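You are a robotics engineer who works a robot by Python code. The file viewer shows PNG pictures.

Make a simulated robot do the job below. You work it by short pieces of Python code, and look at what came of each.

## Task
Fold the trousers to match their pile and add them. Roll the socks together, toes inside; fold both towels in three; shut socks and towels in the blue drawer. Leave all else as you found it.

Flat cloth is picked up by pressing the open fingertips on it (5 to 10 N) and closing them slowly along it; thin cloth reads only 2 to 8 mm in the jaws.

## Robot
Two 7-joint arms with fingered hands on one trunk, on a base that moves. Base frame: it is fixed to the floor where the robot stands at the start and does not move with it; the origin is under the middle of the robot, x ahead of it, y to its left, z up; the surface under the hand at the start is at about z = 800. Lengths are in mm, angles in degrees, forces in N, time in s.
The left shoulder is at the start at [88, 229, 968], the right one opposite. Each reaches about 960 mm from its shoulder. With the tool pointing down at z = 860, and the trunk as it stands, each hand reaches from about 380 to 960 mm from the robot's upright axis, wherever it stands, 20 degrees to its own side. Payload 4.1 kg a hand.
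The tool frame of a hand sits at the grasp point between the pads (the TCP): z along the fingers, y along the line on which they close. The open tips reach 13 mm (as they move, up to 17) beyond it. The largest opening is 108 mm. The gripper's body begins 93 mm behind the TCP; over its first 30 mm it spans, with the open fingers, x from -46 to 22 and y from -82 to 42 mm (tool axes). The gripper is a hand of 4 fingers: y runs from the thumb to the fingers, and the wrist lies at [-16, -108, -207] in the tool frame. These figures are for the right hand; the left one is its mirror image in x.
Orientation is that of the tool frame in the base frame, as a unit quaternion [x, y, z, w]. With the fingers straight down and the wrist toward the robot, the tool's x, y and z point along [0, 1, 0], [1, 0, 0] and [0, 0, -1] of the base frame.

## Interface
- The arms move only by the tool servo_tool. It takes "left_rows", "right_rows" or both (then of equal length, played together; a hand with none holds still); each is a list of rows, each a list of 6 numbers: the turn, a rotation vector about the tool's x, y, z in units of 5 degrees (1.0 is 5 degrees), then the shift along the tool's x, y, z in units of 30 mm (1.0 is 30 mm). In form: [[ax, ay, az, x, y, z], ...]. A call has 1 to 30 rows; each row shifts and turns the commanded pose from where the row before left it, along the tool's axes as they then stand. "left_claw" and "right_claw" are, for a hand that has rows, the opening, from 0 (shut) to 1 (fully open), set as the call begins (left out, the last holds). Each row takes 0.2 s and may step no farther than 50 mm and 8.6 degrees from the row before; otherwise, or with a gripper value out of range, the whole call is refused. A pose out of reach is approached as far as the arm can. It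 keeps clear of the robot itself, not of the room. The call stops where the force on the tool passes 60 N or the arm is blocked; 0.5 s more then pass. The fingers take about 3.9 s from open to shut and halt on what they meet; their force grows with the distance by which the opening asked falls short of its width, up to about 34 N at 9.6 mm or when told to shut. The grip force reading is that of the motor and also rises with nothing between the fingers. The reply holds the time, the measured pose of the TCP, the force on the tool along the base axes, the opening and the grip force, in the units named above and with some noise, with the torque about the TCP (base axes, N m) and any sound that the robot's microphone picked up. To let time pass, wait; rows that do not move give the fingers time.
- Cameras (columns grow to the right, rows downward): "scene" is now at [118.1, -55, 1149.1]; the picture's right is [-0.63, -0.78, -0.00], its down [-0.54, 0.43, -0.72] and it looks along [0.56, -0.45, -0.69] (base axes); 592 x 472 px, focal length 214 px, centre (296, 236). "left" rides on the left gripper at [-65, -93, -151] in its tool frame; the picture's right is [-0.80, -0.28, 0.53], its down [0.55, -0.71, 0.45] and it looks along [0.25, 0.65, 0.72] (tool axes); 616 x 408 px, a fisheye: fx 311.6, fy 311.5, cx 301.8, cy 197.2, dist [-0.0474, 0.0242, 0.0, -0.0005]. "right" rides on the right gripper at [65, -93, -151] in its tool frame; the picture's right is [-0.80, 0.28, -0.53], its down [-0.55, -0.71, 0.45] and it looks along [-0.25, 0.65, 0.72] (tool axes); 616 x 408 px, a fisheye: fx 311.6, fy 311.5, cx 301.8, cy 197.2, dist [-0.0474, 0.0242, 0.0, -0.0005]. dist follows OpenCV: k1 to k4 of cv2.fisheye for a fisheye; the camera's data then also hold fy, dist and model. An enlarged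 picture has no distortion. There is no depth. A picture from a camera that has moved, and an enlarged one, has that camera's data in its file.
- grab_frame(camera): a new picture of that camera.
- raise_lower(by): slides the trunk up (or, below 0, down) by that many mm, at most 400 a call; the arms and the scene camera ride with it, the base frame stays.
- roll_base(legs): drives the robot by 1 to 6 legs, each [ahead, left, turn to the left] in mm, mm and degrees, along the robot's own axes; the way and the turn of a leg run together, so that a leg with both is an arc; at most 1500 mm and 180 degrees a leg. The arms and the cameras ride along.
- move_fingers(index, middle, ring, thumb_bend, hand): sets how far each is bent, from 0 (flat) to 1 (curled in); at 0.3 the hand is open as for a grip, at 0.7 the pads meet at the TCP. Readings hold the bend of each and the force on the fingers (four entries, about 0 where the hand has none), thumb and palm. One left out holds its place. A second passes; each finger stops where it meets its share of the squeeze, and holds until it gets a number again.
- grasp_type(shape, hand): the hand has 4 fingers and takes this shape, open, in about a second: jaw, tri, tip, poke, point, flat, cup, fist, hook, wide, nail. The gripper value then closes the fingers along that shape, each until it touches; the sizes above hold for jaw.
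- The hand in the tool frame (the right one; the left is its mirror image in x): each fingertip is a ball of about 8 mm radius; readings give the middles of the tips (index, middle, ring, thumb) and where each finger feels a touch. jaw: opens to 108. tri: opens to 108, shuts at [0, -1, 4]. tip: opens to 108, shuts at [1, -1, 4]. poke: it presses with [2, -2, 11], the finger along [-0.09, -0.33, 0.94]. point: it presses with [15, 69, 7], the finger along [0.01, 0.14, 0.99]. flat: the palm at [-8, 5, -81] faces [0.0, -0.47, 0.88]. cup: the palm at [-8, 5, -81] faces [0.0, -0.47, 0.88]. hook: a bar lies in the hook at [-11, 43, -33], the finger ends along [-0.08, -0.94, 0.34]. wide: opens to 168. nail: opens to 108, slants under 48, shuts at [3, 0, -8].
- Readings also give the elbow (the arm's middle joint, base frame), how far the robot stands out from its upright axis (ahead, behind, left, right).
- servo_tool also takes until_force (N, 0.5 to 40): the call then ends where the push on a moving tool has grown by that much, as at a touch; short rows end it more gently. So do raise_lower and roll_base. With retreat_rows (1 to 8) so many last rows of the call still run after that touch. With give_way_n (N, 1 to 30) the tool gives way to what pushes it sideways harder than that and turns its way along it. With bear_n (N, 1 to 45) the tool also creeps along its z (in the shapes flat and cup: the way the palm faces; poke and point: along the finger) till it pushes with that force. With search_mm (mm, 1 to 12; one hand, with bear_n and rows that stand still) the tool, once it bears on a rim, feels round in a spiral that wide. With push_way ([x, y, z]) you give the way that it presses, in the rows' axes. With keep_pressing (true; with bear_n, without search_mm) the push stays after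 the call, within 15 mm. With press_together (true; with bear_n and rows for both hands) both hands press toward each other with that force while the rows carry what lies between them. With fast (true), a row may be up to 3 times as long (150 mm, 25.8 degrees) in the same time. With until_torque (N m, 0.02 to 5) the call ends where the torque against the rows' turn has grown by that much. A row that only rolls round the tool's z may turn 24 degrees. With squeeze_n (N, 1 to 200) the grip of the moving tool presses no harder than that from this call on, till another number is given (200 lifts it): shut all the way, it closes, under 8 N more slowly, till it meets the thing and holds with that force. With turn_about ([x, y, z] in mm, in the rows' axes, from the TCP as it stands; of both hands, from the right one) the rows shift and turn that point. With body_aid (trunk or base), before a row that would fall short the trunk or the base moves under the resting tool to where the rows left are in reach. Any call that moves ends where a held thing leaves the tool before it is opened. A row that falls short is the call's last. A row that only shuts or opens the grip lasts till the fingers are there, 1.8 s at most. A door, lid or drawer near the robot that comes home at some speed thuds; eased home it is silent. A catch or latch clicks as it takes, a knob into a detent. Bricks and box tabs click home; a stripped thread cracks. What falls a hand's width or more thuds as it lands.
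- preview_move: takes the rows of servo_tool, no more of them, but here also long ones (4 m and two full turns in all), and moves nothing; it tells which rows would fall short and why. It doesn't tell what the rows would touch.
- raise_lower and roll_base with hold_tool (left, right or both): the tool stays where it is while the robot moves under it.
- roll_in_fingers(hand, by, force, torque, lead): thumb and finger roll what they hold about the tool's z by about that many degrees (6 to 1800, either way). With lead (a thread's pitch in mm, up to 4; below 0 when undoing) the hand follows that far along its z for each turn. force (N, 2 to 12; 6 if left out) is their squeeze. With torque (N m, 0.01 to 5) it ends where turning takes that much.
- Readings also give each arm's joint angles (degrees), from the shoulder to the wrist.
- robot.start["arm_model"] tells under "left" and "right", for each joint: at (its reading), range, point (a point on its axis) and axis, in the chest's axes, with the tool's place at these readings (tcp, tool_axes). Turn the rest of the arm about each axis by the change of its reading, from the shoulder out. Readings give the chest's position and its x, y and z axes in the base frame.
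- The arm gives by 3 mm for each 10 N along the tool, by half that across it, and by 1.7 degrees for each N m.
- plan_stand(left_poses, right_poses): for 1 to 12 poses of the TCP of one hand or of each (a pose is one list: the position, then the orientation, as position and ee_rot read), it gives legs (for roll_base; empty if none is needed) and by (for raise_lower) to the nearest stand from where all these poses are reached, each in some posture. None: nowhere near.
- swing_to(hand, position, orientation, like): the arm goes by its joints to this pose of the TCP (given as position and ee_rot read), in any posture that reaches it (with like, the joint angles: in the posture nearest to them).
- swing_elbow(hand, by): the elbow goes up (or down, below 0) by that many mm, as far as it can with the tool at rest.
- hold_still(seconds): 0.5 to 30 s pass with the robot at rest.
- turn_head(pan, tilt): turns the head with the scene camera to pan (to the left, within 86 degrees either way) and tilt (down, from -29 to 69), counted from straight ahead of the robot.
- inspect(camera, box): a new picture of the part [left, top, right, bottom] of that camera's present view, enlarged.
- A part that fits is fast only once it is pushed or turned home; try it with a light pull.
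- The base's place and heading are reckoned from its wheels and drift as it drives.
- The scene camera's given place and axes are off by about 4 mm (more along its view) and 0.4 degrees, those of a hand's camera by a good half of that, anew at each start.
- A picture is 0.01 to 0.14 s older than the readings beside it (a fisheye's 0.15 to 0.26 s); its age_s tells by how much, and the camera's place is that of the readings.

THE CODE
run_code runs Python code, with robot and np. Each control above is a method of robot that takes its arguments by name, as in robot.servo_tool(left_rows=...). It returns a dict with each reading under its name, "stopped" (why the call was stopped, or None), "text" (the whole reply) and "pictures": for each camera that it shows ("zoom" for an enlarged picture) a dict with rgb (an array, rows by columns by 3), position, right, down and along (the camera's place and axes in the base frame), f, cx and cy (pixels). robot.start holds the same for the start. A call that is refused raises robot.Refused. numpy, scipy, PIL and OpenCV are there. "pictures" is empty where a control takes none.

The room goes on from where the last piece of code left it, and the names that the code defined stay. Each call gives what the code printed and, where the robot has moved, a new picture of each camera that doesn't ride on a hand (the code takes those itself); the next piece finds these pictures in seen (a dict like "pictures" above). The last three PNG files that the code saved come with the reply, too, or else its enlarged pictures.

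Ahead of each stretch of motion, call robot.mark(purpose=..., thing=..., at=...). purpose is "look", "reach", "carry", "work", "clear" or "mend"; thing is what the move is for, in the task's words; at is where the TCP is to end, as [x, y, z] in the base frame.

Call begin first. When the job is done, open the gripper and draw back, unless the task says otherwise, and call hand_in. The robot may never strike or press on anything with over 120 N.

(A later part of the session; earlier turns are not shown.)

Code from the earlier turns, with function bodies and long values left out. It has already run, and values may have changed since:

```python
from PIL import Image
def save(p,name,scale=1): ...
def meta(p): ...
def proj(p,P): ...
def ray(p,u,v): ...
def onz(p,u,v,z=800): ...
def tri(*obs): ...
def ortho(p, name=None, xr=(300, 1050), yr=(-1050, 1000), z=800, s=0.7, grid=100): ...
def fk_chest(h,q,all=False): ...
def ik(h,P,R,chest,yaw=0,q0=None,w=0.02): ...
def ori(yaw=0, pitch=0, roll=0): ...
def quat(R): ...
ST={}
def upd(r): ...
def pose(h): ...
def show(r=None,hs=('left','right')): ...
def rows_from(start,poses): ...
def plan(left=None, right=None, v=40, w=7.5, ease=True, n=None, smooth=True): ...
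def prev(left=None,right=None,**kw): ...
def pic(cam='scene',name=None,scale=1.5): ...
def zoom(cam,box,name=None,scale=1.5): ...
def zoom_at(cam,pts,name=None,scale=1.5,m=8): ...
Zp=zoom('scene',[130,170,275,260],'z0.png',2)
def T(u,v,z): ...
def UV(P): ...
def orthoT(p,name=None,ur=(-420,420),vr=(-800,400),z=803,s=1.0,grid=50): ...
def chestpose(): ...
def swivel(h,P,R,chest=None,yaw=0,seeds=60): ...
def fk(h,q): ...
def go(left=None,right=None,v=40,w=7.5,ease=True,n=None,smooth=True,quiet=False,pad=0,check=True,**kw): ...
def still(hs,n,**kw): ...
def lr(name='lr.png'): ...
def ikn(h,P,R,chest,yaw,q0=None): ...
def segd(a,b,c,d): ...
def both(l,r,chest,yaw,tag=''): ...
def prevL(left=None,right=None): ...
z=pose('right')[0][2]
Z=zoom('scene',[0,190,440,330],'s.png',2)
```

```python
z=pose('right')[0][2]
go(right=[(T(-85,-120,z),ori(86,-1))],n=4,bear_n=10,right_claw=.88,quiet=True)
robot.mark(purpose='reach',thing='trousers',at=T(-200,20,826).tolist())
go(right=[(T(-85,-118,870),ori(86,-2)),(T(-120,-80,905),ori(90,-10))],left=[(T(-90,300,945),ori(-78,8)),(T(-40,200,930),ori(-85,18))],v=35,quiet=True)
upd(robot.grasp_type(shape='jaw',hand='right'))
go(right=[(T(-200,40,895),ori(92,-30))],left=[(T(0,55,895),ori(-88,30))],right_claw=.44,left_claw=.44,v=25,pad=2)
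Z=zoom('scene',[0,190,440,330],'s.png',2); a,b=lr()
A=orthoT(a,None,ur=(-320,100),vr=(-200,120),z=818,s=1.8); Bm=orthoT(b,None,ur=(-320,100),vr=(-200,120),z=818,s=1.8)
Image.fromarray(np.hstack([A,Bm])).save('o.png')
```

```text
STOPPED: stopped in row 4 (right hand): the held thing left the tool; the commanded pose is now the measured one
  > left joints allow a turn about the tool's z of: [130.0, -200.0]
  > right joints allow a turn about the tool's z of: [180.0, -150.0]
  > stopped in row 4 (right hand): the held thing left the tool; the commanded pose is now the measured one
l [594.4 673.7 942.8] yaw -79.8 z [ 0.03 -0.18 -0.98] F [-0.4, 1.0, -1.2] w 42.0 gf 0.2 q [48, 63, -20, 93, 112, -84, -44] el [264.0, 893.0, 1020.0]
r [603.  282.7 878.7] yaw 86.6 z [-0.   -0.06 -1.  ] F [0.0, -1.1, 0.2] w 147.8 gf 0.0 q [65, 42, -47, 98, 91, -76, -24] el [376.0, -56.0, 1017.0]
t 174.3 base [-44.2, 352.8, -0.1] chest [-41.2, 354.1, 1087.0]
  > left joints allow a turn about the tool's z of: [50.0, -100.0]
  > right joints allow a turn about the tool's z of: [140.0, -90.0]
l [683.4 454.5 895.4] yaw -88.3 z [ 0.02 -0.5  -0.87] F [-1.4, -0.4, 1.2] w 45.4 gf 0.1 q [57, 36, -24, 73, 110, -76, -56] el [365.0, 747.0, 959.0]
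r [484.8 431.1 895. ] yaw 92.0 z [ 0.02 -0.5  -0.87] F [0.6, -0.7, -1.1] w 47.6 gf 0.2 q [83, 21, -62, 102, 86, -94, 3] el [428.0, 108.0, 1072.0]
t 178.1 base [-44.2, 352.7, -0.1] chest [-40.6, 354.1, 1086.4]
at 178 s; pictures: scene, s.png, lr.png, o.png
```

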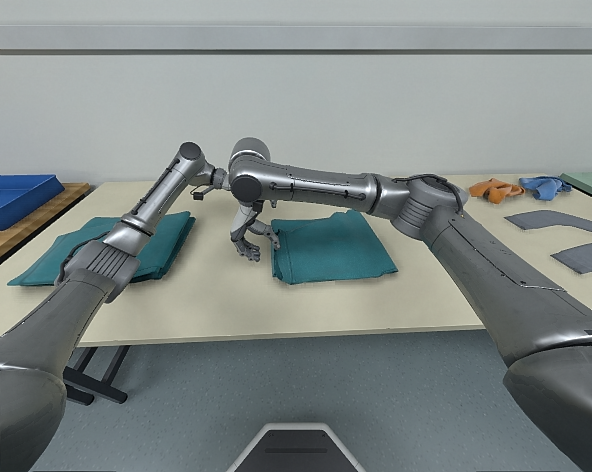

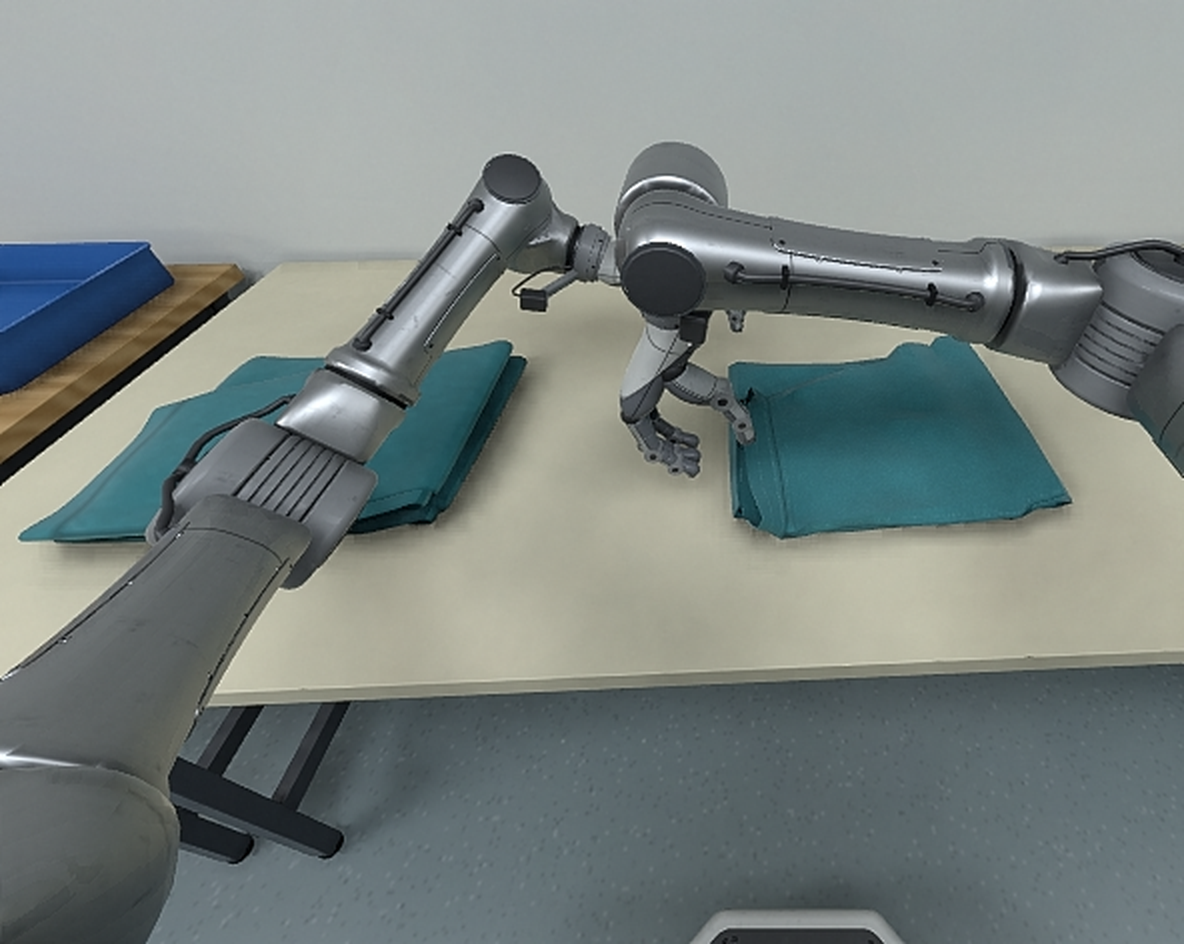

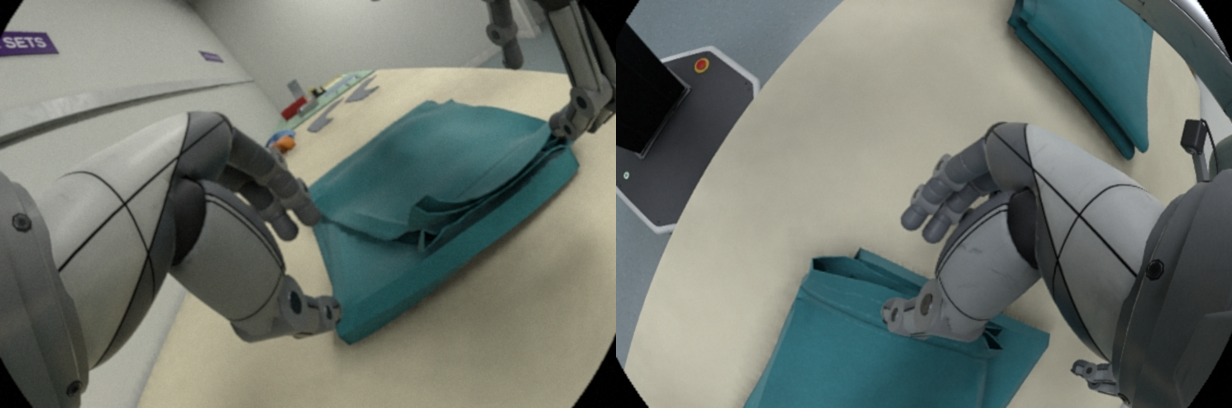

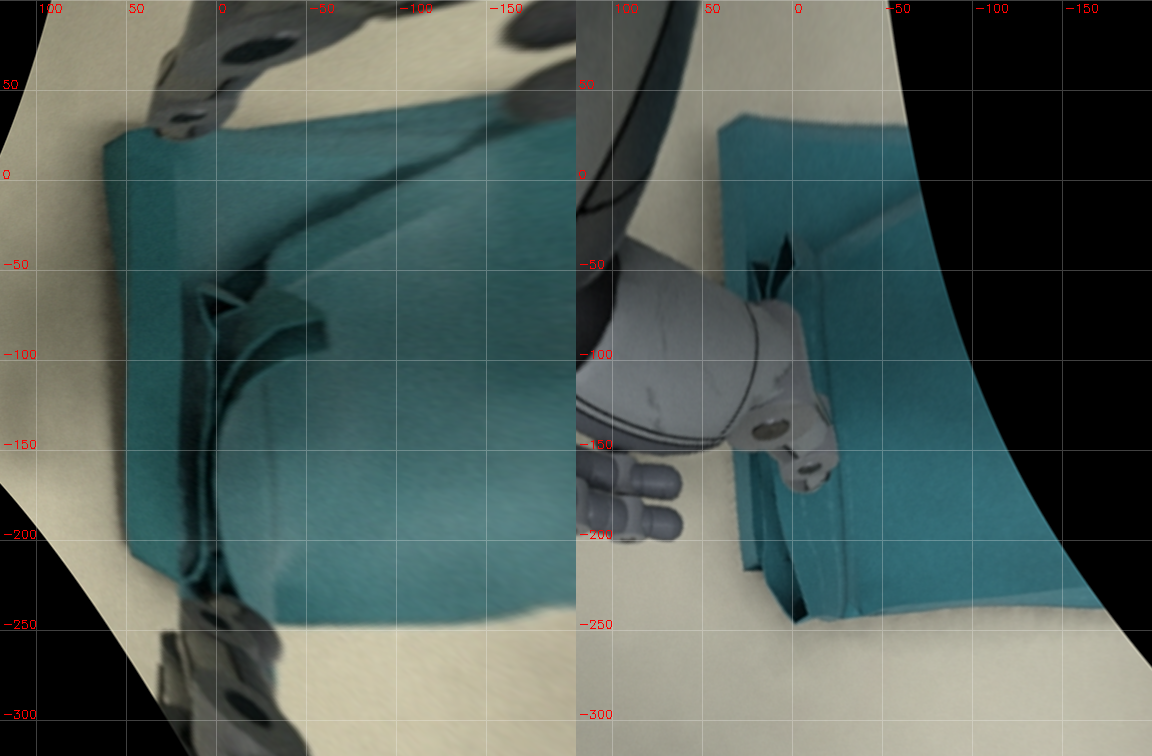

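```python
for nm,pa,pb in (('band near',(61,461),(20,539)),('band far',(372,281),(158,409)),('nose far',(578,229),(258,357)),('fold far',(1068,350),(513,346)),('fold near',(680,667),(428,510)),('low fold far',(1091,402),(527,362))):
    X,e=tri((Zp,pa[0]/2,pa[1]/2),(Z,pb[0]/2,pb[1]/2)); print(nm,UV(X),np.round(e,1))
X,e=tri((Z,513/2,346/2),(b,1147-616,150)); print(UV(X),e)
X,e=tri((Z,527/2,362/2),(b,1133-616,158)); print(UV(X),e)
orthoT(b,'o.png',ur=(-320,150),vr=(250,800),z=835,s=1.8);zoom('left',[300,80,600,360],'z.png');
```

```text
band near [-240.1  700.8  842.1] [0.1 0.1]
band far [-62.5 703.3 848.3] [1.1 1.1]
nose far [ 23.1 638.7 856.1] [0.2 0.2]
fold far [ 40.5 325.9 853.2] [2.1 2.1]
fold near [-234.   316.9  860.4] [2. 2.]
low fold far [ 43.5 317.7 823.9] [1.9 1.9]
[ 55.  333.4 843.5] [2.572640011128486, 2.5726400111283234]
[ 57.4 324.5 815.7] [3.7381331989465227, 3.7381331989468296]
at 178 s; pictures: o.png, z.png
```

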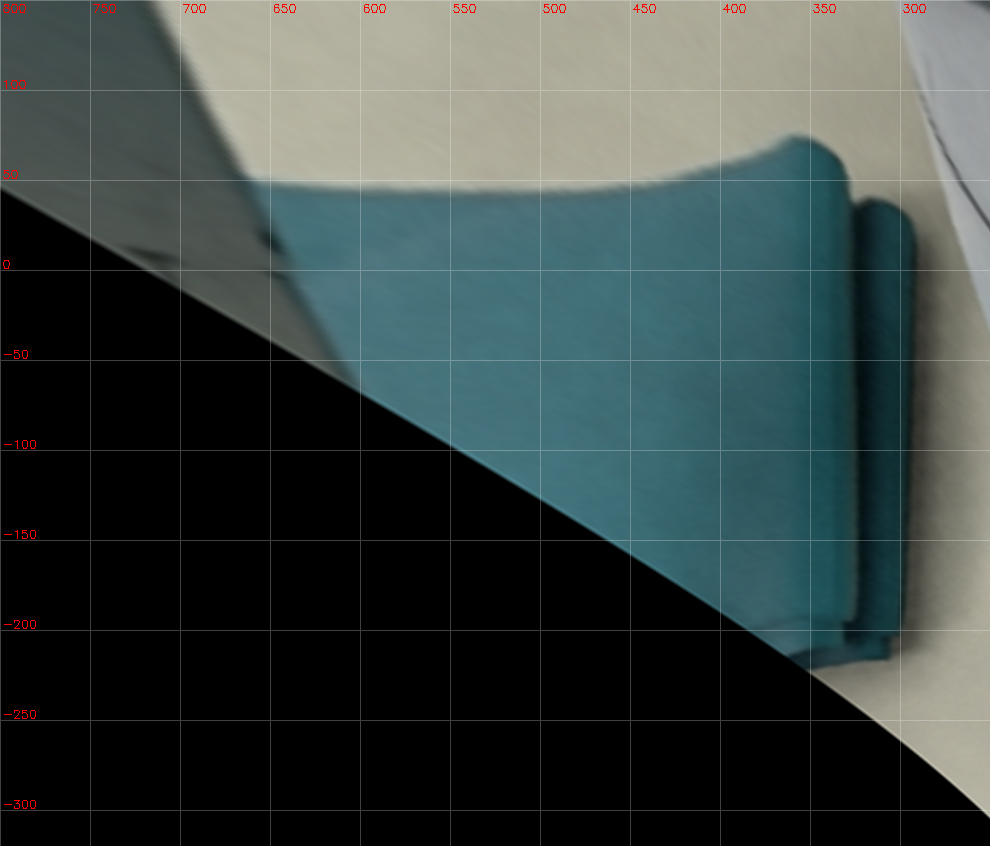

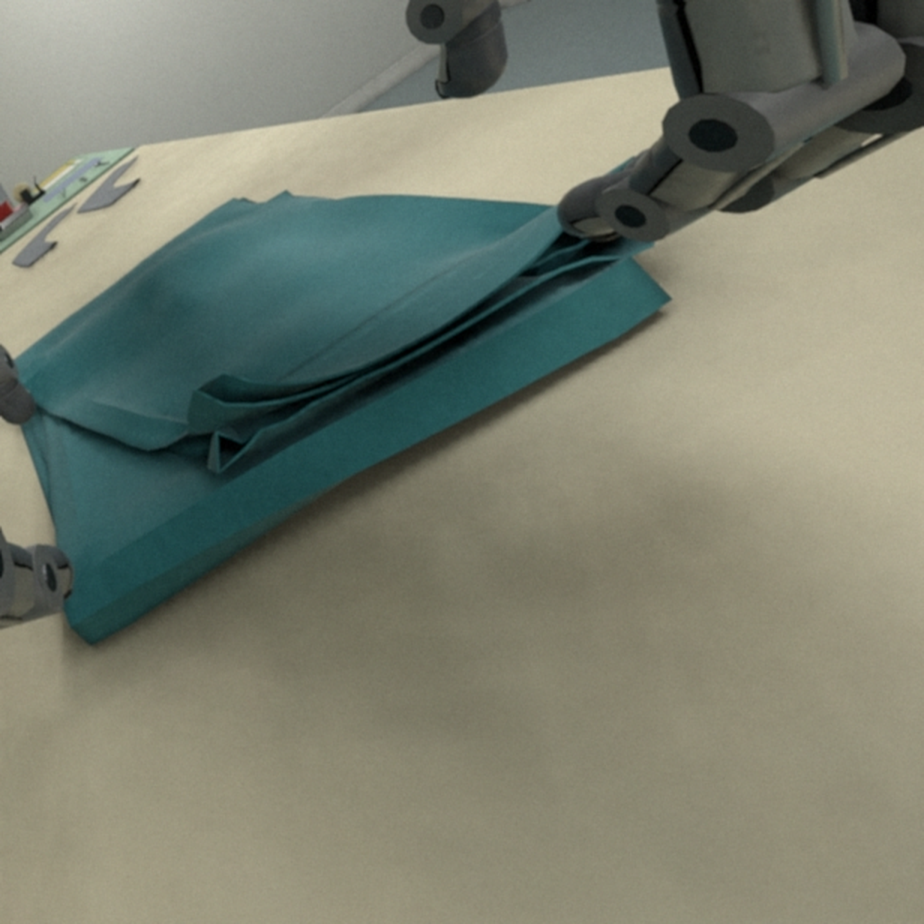

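```python
show(robot.swing_elbow(hand='left',by=70),['left'])
Rl=ori(-86,32); Rr=ori(94,-35)
go(left=[(T(5,42,850),Rl),(T(5,36,830),Rl),(T(5,10,829),Rl)],right=[(T(-200,28,850),Rr),(T(-200,22,831.5),Rr),(T(-200,-3,831),Rr)],v=16,left_claw=.47,right_claw=.47)
a=zoom('left',[220,150,450,380]);b=zoom('right',[170,150,400,380]);Image.fromarray(np.hstack([a['rgb'],b['rgb']])).save('z.png')
print(ST['left_fingertips'],ST['right_fingertips'])
```

```text
l [683.6 454.8 895.9] yaw -88.2 z [ 0.02 -0.5  -0.86] F [-1.8, -1.4, -0.6] w 45.4 gf 0.1 q [65, 45, -47, 71, 130, -64, -65] el [370.0, 779.0, 1027.0]
t 179.1 base [-44.1, 352.7, -0.1] chest [-40.6, 354.1, 1087.0]
  > left joints allow a turn about the tool's z of: [40.0, -40.0]
  > right joints allow a turn about the tool's z of: [140.0, -100.0]
l [690.2 410.8 830. ] yaw -86.0 z [ 0.03 -0.52 -0.85] F [-0.5, 0.7, 3.5] w 50.0 gf 0.0 q [62, 39, -48, 67, 128, -58, -68] el [376.0, 746.0, 987.0]
r [485.8 388.7 830.8] yaw 94.0 z [ 0.04 -0.57 -0.82] F [-0.5, 1.8, 0.9] w 49.8 gf 0.1 q [78, 24, -69, 105, 81, -93, 0] el [422.0, 83.0, 1041.0]
t 181.2 base [-44.2, 352.8, -0.1] chest [-41.1, 354.2, 1087.3]
[[-7.6, 33.0, 4.0], [10.2, 32.5, 5.2], [27.7, 33.6, 0.1], [3.6, -33.1, 3.8]] [[8.1, 33.0, 2.8], [-10.4, 33.1, 3.6], [-27.0, 34.1, -0.2], [-3.1, -32.8, 3.0]]
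at 181 s; pictures: scene, z.png
```

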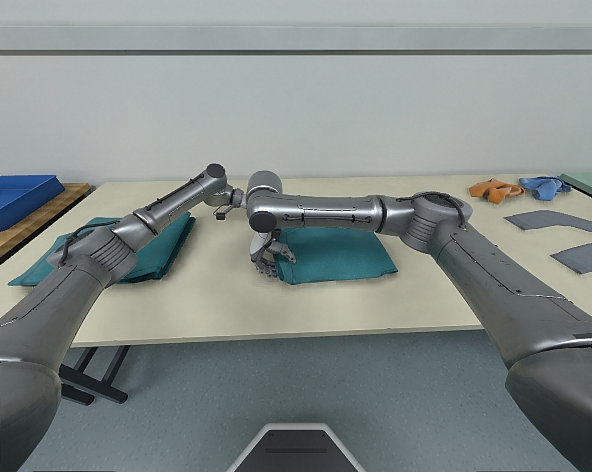

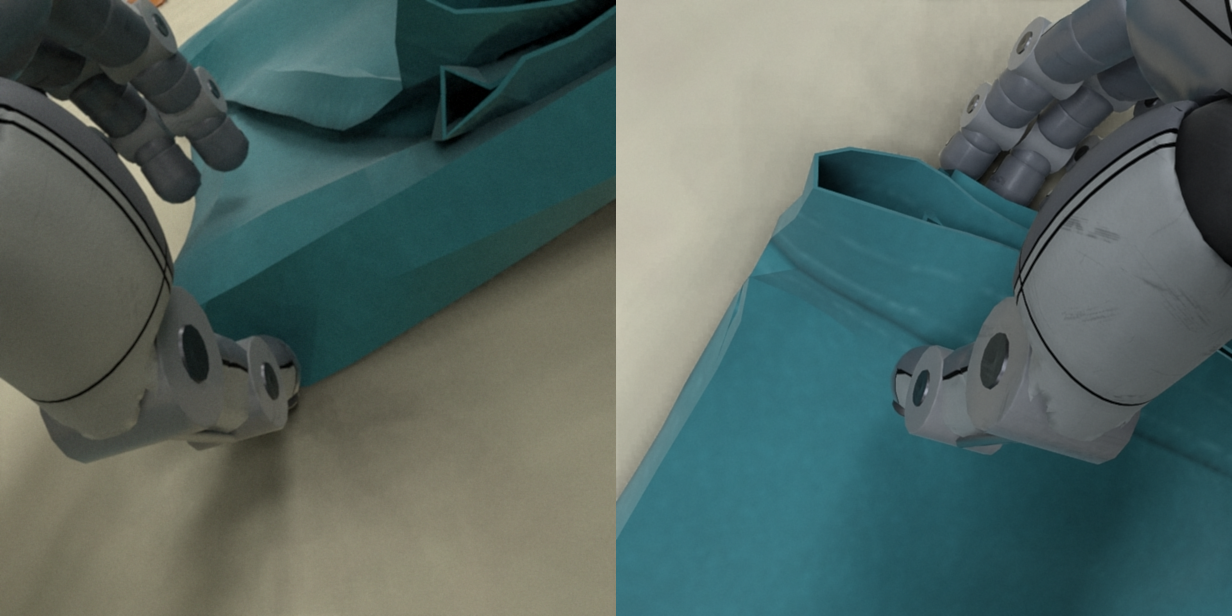

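```python
go(left=[(T(5,10,823),None)],right=[(T(-200,-3,824),None)],n=8,ease=False,left_claw=0,right_claw=0,squeeze_n=15,pad=3)
a=zoom('left',[220,150,450,380]);b=zoom('right',[170,150,400,380]);Image.fromarray(np.hstack([a['rgb'],b['rgb']])).save('z0.png')
robot.mark(purpose='carry',thing='trousers',at=T(5,650,880).tolist())
go(left=[(T(6,22,845),None),(T(8,90,895),None)],right=[(T(-199,12,845),None),(T(-198,88,895),None)],v=18)
a,b=lr(); Z=zoom('scene',[180,180,440,330],'s.png',2)
```

```text
> left joints allow a turn about the tool's z of: [40.0, -40.0]
  > right joints allow a turn about the tool's z of: [140.0, -100.0]
l [690.2 410.  822.2] yaw -86.0 z [ 0.03 -0.53 -0.85] F [-2.6, -0.4, 1.7] w 0.0 gf 15.1 q [61, 38, -47, 67, 128, -58, -69] el [375.0, 744.0, 982.0]
r [486.6 388.8 826.3] yaw 94.2 z [ 0.05 -0.57 -0.82] F [0.4, 1.1, 5.8] w 0.0 gf 14.9 q [77, 24, -69, 105, 80, -93, 0] el [422.0, 84.0, 1039.0]
t 186.3 base [-44.1, 352.7, -0.1] chest [-41.2, 354.2, 1087.3]
  > left joints allow a turn about the tool's z of: [40.0, -40.0]
  > right joints allow a turn about the tool's z of: [110.0, -60.0]
l [690.4 489.8 893.8] yaw -85.9 z [ 0.03 -0.53 -0.85] F [-3.3, -3.0, -1.4] w 0.0 gf 14.9 q [63, 47, -44, 69, 132, -65, -66] el [360.0, 792.0, 1020.0]
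r [485.4 478.1 892.6] yaw 94.0 z [ 0.04 -0.57 -0.82] F [0.2, -1.0, -1.5] w 0.0 gf 15.1 q [87, 13, -65, 92, 86, -96, 1] el [425.0, 174.0, 1083.0]
t 188.4 base [-44.1, 352.7, -0.1] chest [-40.3, 354.8, 1086.7]
at 189 s; pictures: scene, z0.png, lr.png, s.png
```

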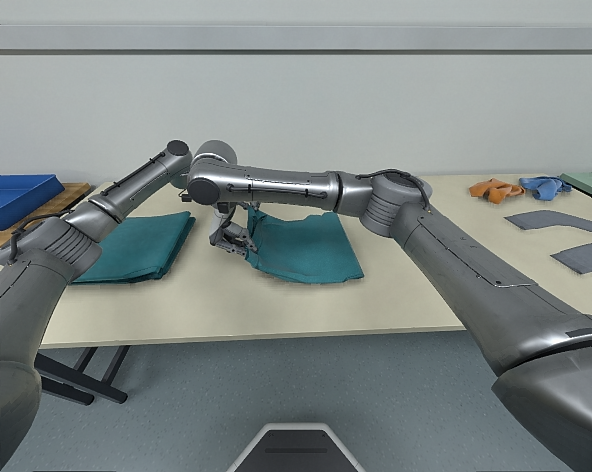

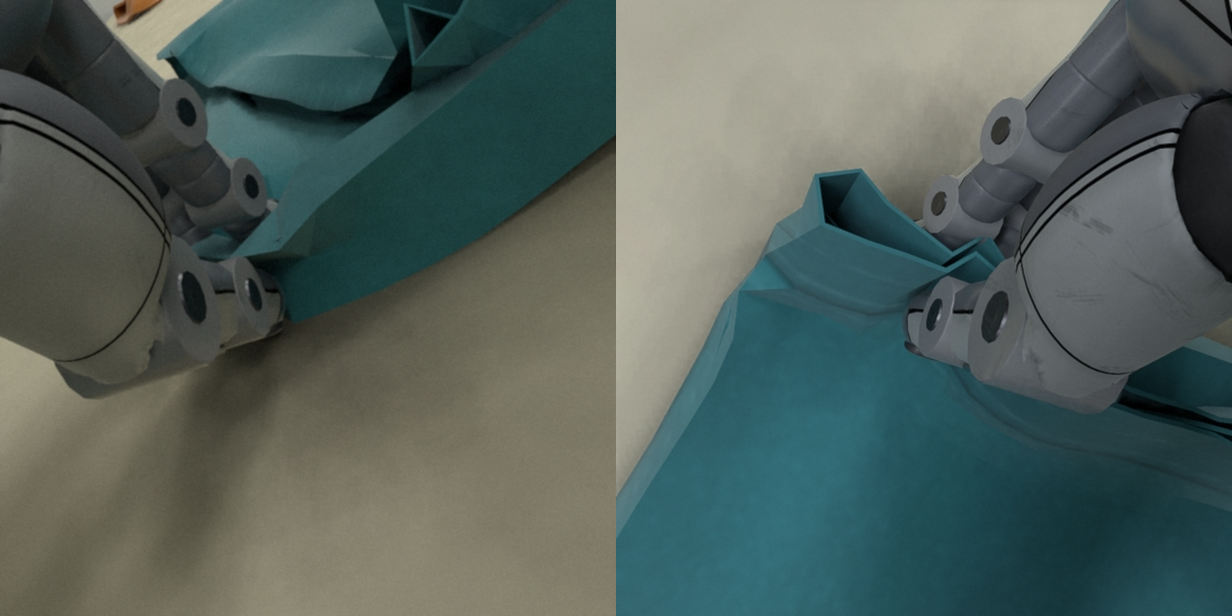

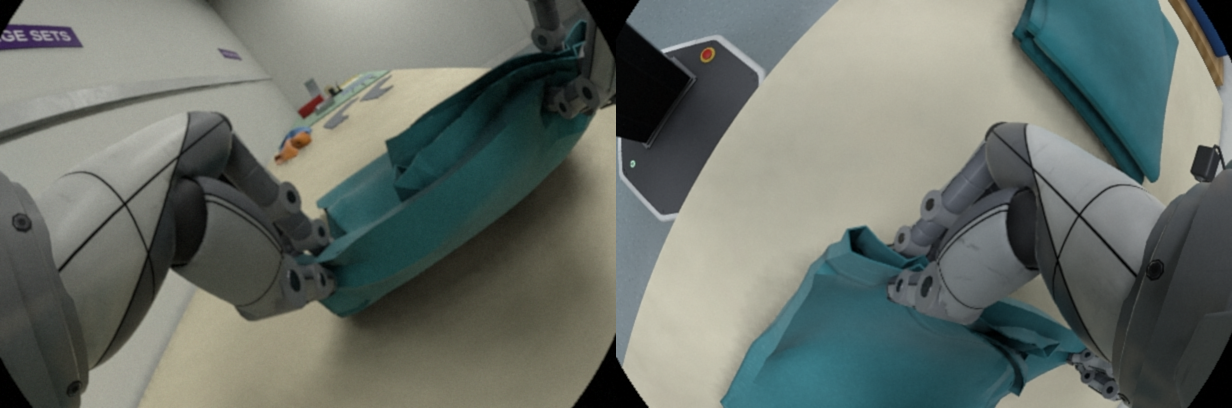

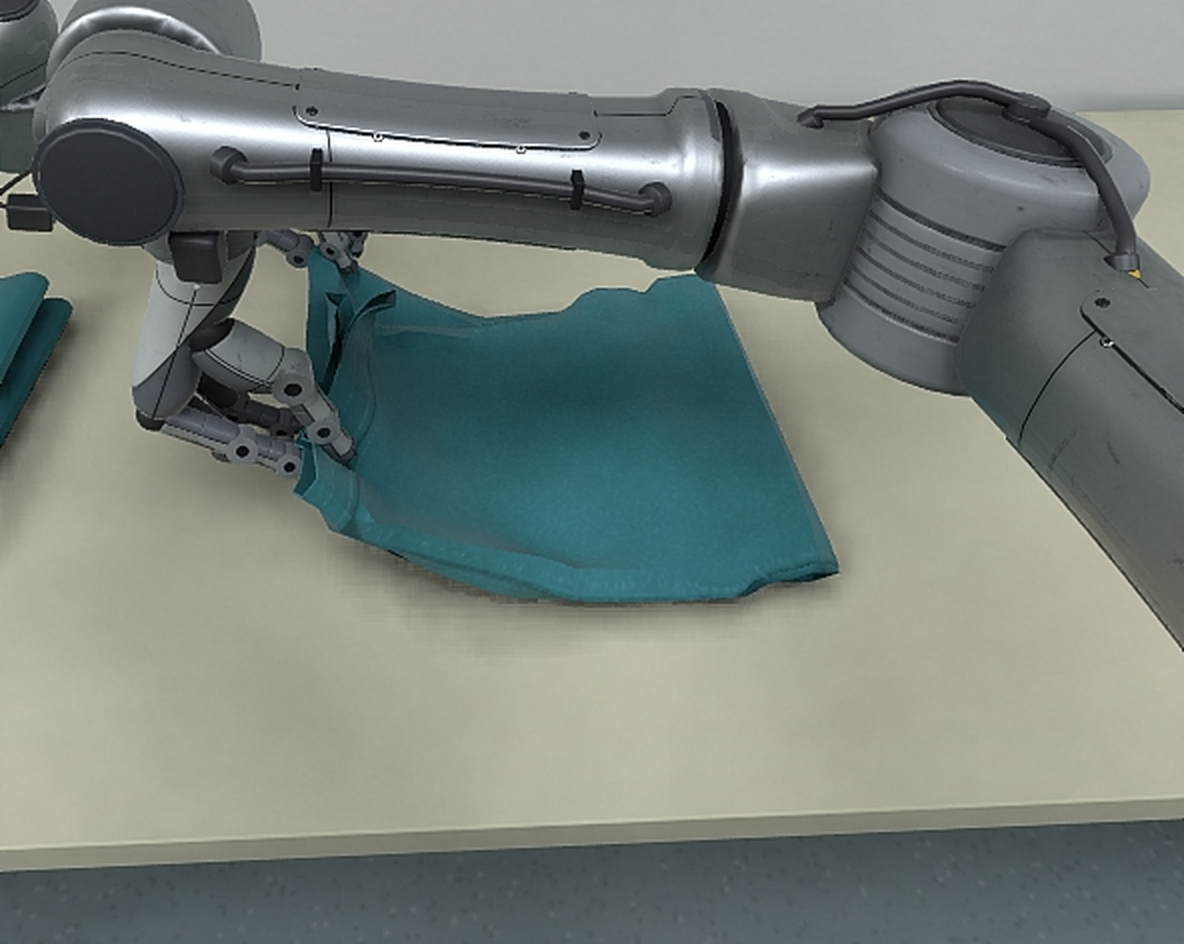

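```python
go(left=[(T(10,105,930),ori(-87,30))],right=[(T(-196,105,930),ori(93,-30))],v=18,quiet=True)
show(robot.roll_base(legs=[[-14,340,0]]))
print(UV(pose('left')[0]),UV(pose('right')[0]))
a,b=lr(); Z=zoom('scene',[100,180,400,330],'s.png',2)
```

```text
l [679.1 840.6 930.2] yaw -87.4 z [ 0.02 -0.5  -0.87] F [-3.5, 0.1, -0.7] w 0.0 gf 15.5 q [67, 49, -44, 68, 132, -69, -65] el [353.0, 1136.0, 1047.0]
r [473.5 833.4 930.2] yaw 92.5 z [ 0.02 -0.5  -0.87] F [-0.9, 0.3, -1.4] w 0.0 gf 15.0 q [89, 13, -61, 92, 87, -95, 2] el [410.0, 513.0, 1097.0]
t 193.2 base [-62.4, 693.5, -0.7] chest [-53.6, 696.8, 1087.0]
[ 12.3 440.5 930.2] [-193.4  442.3  930.2]
at 194 s; pictures: scene, lr.png, s.png
```

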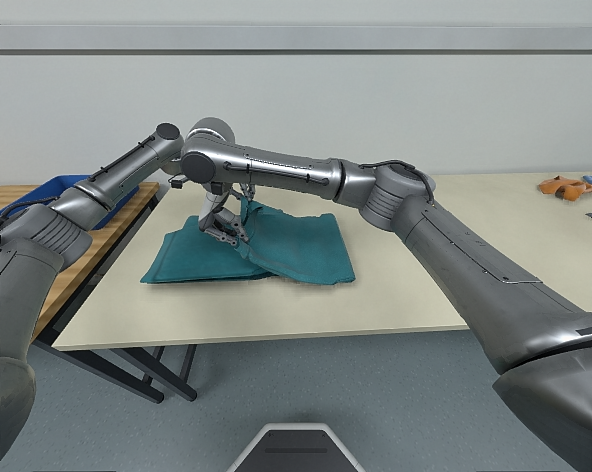

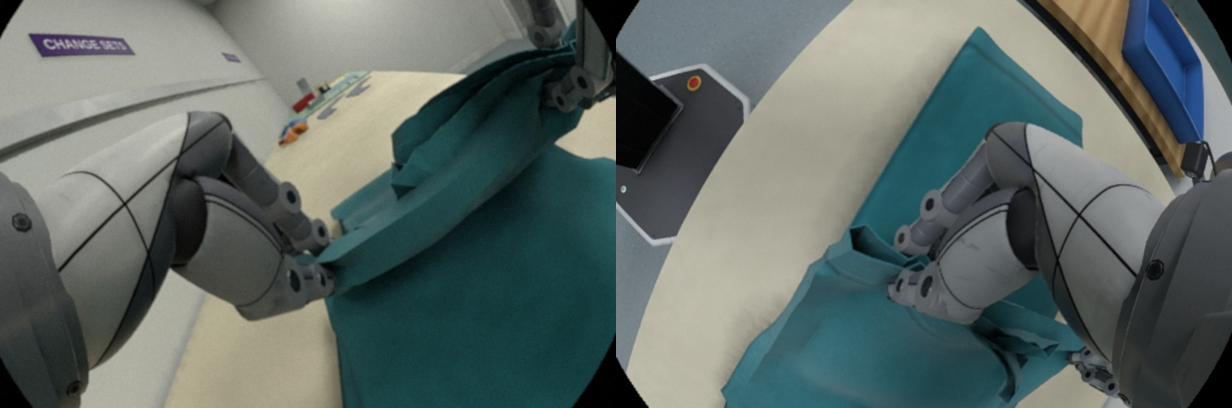

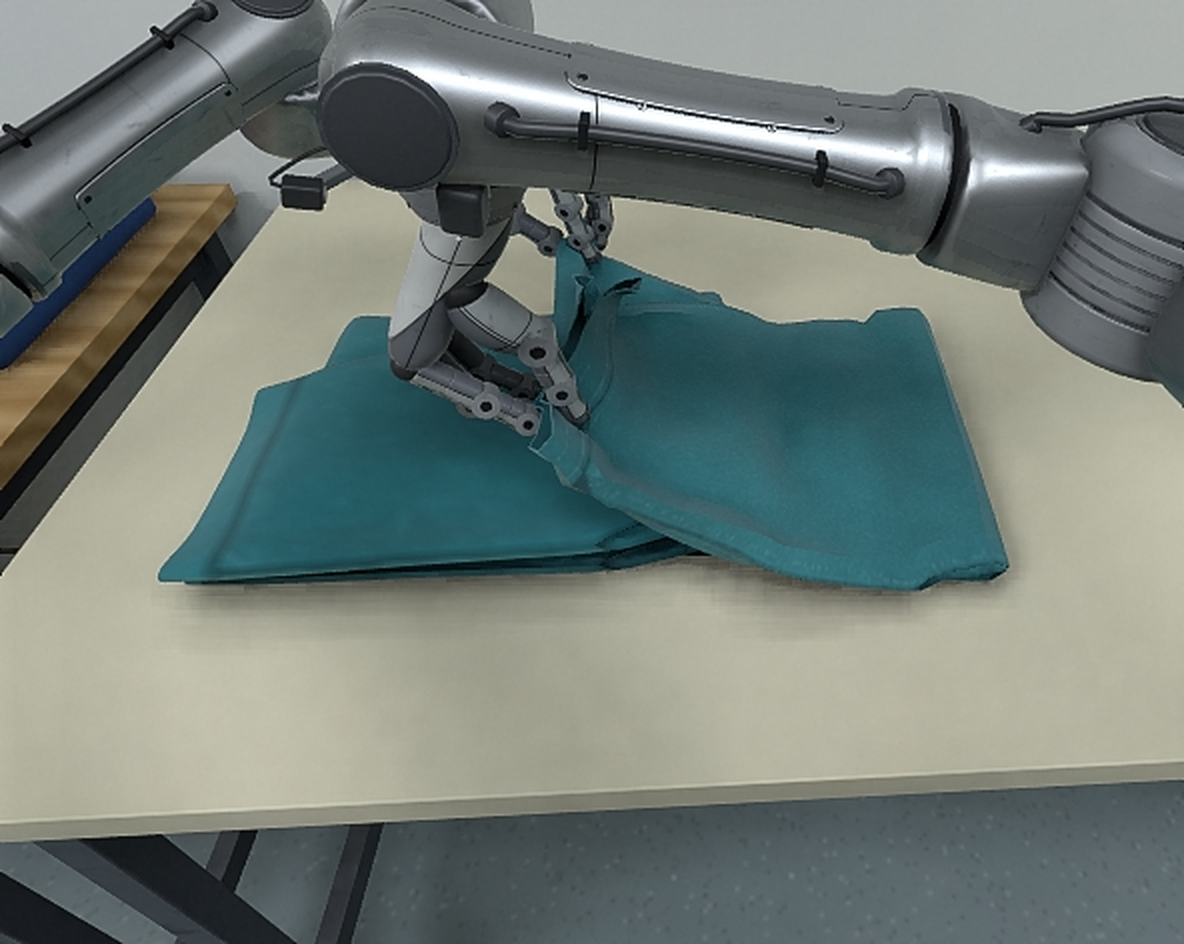

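```python
print('band near',UV(onz(Z,160/2,579/2,842)),'nose far',UV(onz(Z,355/2,318/2,850)))
show(robot.roll_base(legs=[[-9,185,0]]))
print(UV(pose('left')[0]),UV(pose('right')[0]))
a,b=lr(); Z=zoom('scene',[150,180,400,330],'s.png',2); orthoT(Z,'o.png',ur=(-350,150),vr=(200,800),s=1.6,z=865);
```

```text
band near [-240.3  705.   842. ] nose far [ 30.2 660.2 850. ]
l [ 673.1 1018.8  930.1] yaw -87.7 z [ 0.02 -0.5  -0.87] F [-1.8, -1.7, -1.5] w 0.0 gf 15.2 q [67, 49, -44, 68, 132, -69, -65] el [348.0, 1316.0, 1047.0]
r [ 467.5 1012.6  930.1] yaw 92.3 z [ 0.02 -0.5  -0.87] F [-0.6, -0.5, -1.0] w 0.0 gf 15.4 q [89, 13, -61, 92, 87, -95, 2] el [403.0, 693.0, 1097.0]
t 197.3 base [-66.5, 876.9, -0.7] chest [-60.2, 878.1, 1087.0]
[ 14.1 618.8 930.1] [-191.6  621.5  930.1]
at 198 s; pictures: scene, lr.png, s.png, o.png
```

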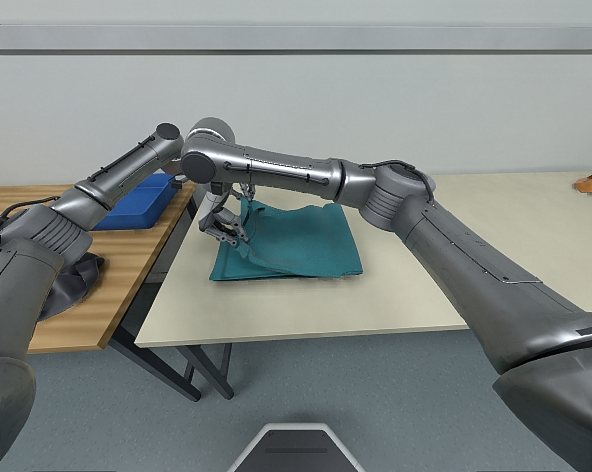

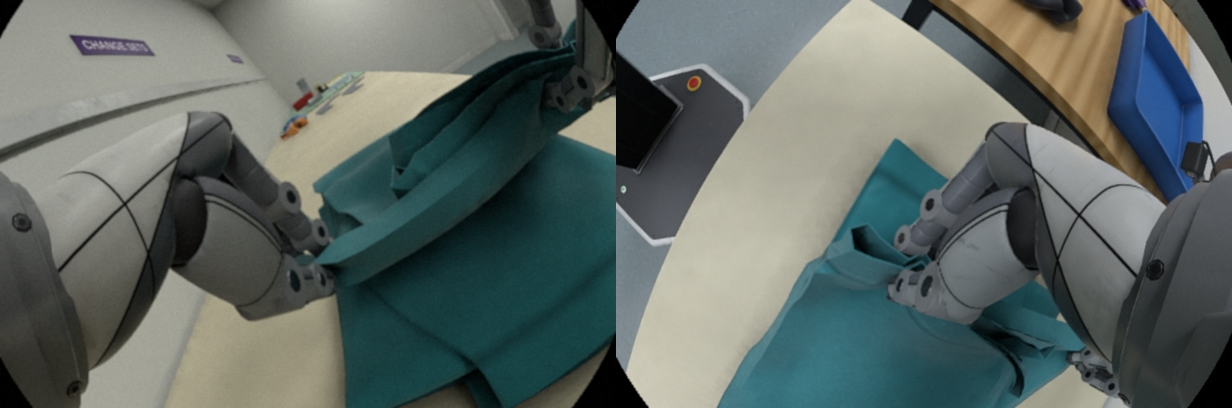

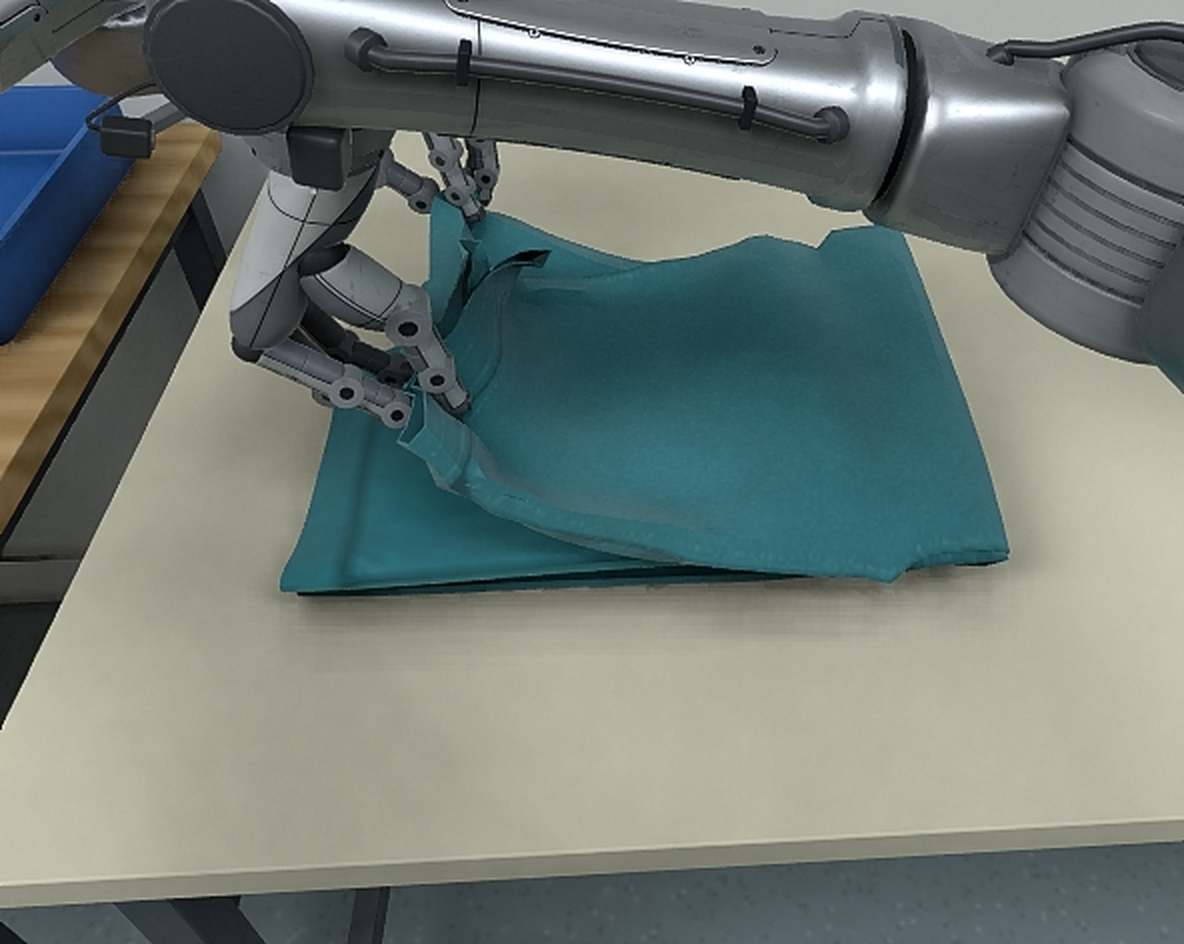

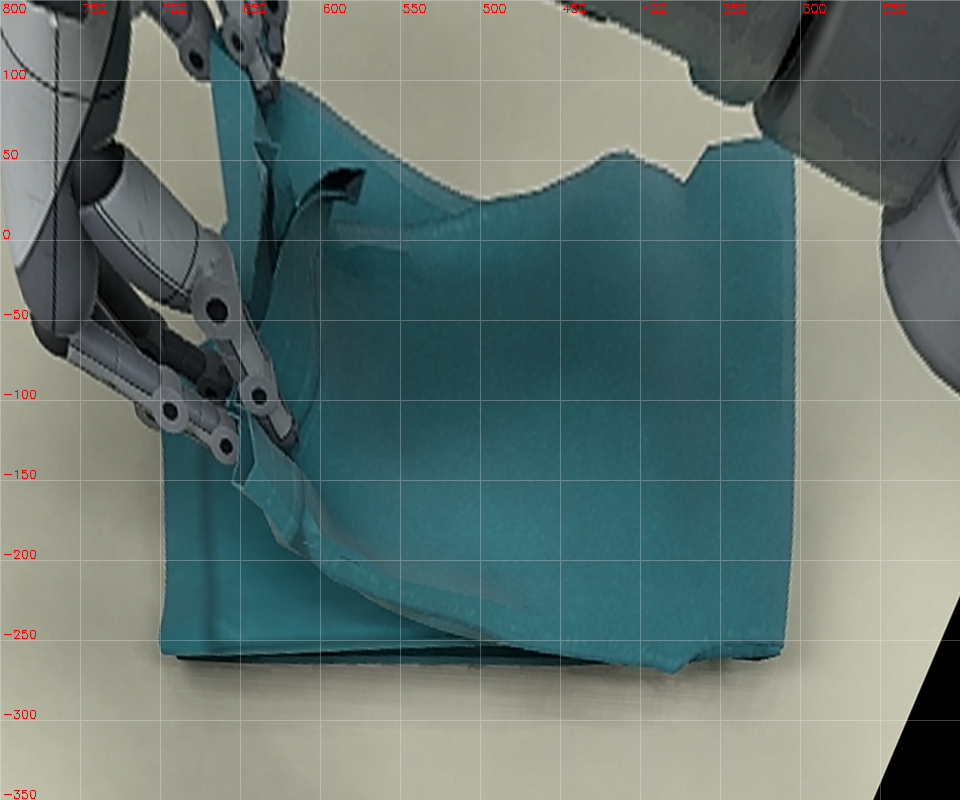

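```python
go(left=[(T(17,645,915),None),(T(18,660,882),None)],right=[(T(-188,647,915),None),(T(-187,662,882),None)],v=16)
Z=zoom('scene',[150,180,400,330],'s0.png',2)
robot.mark(purpose='clear',thing='trousers',at=T(15,700,960).tolist())
go(left=[(T(18,664,884),None)],right=[(T(-187,666,884),None)],n=6,left_claw=.4,right_claw=.4,quiet=True)
go(left=[(T(18,690,890),None),(T(16,712,925),ori(-87,22)),(T(0,715,985),ori(-85,10))],right=[(T(-187,694,890),None),(T(-188,712,925),ori(93,-22)),(T(-190,690,985),ori(90,-10))],v=22)
a,b=lr(); Z=zoom('scene',[150,180,400,330],'s.png',2)
```

```text
> left joints allow a turn about the tool's z of: [30.0, -50.0]
  > right joints allow a turn about the tool's z of: [100.0, -50.0]
l [ 674.4 1060.3  882.4] yaw -87.6 z [ 0.02 -0.5  -0.86] F [-0.6, -2.1, -0.6] w 0.0 gf 14.9 q [63, 49, -42, 63, 132, -73, -72] el [341.0, 1320.0, 1023.0]
r [ 470.4 1053.5  882.1] yaw 92.3 z [ 0.02 -0.5  -0.86] F [-1.1, -2.2, -0.3] w 0.0 gf 14.6 q [90, 7, -67, 84, 86, -88, 0] el [396.0, 730.0, 1089.0]
t 200.2 base [-66.5, 876.8, -0.7] chest [-60.5, 878.6, 1086.1]
  > left joints allow a turn about the tool's z of: [50.0, -100.0]
  > right joints allow a turn about the tool's z of: [120.0, -70.0]
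l [ 654.3 1114.8  985.6] yaw -84.9 z [ 0.02 -0.17 -0.99] F [-1.8, -0.6, -2.2] w 41.8 gf 0.1 q [75, 59, -50, 75, 123, -78, -53] el [327.0, 1351.0, 1122.0]
r [ 465.7 1081.6  985.8] yaw 90.0 z [ 0.   -0.17 -0.98] F [1.1, 0.2, -1.5] w 44.8 gf 0.1 q [89, 13, -55, 93, 86, -81, 4] el [404.0, 689.0, 1107.0]
t 204.6 base [-66.5, 876.8, -0.7] chest [-60.5, 878.9, 1092.3]
at 205 s; pictures: scene, s0.png, lr.png, s.png
```

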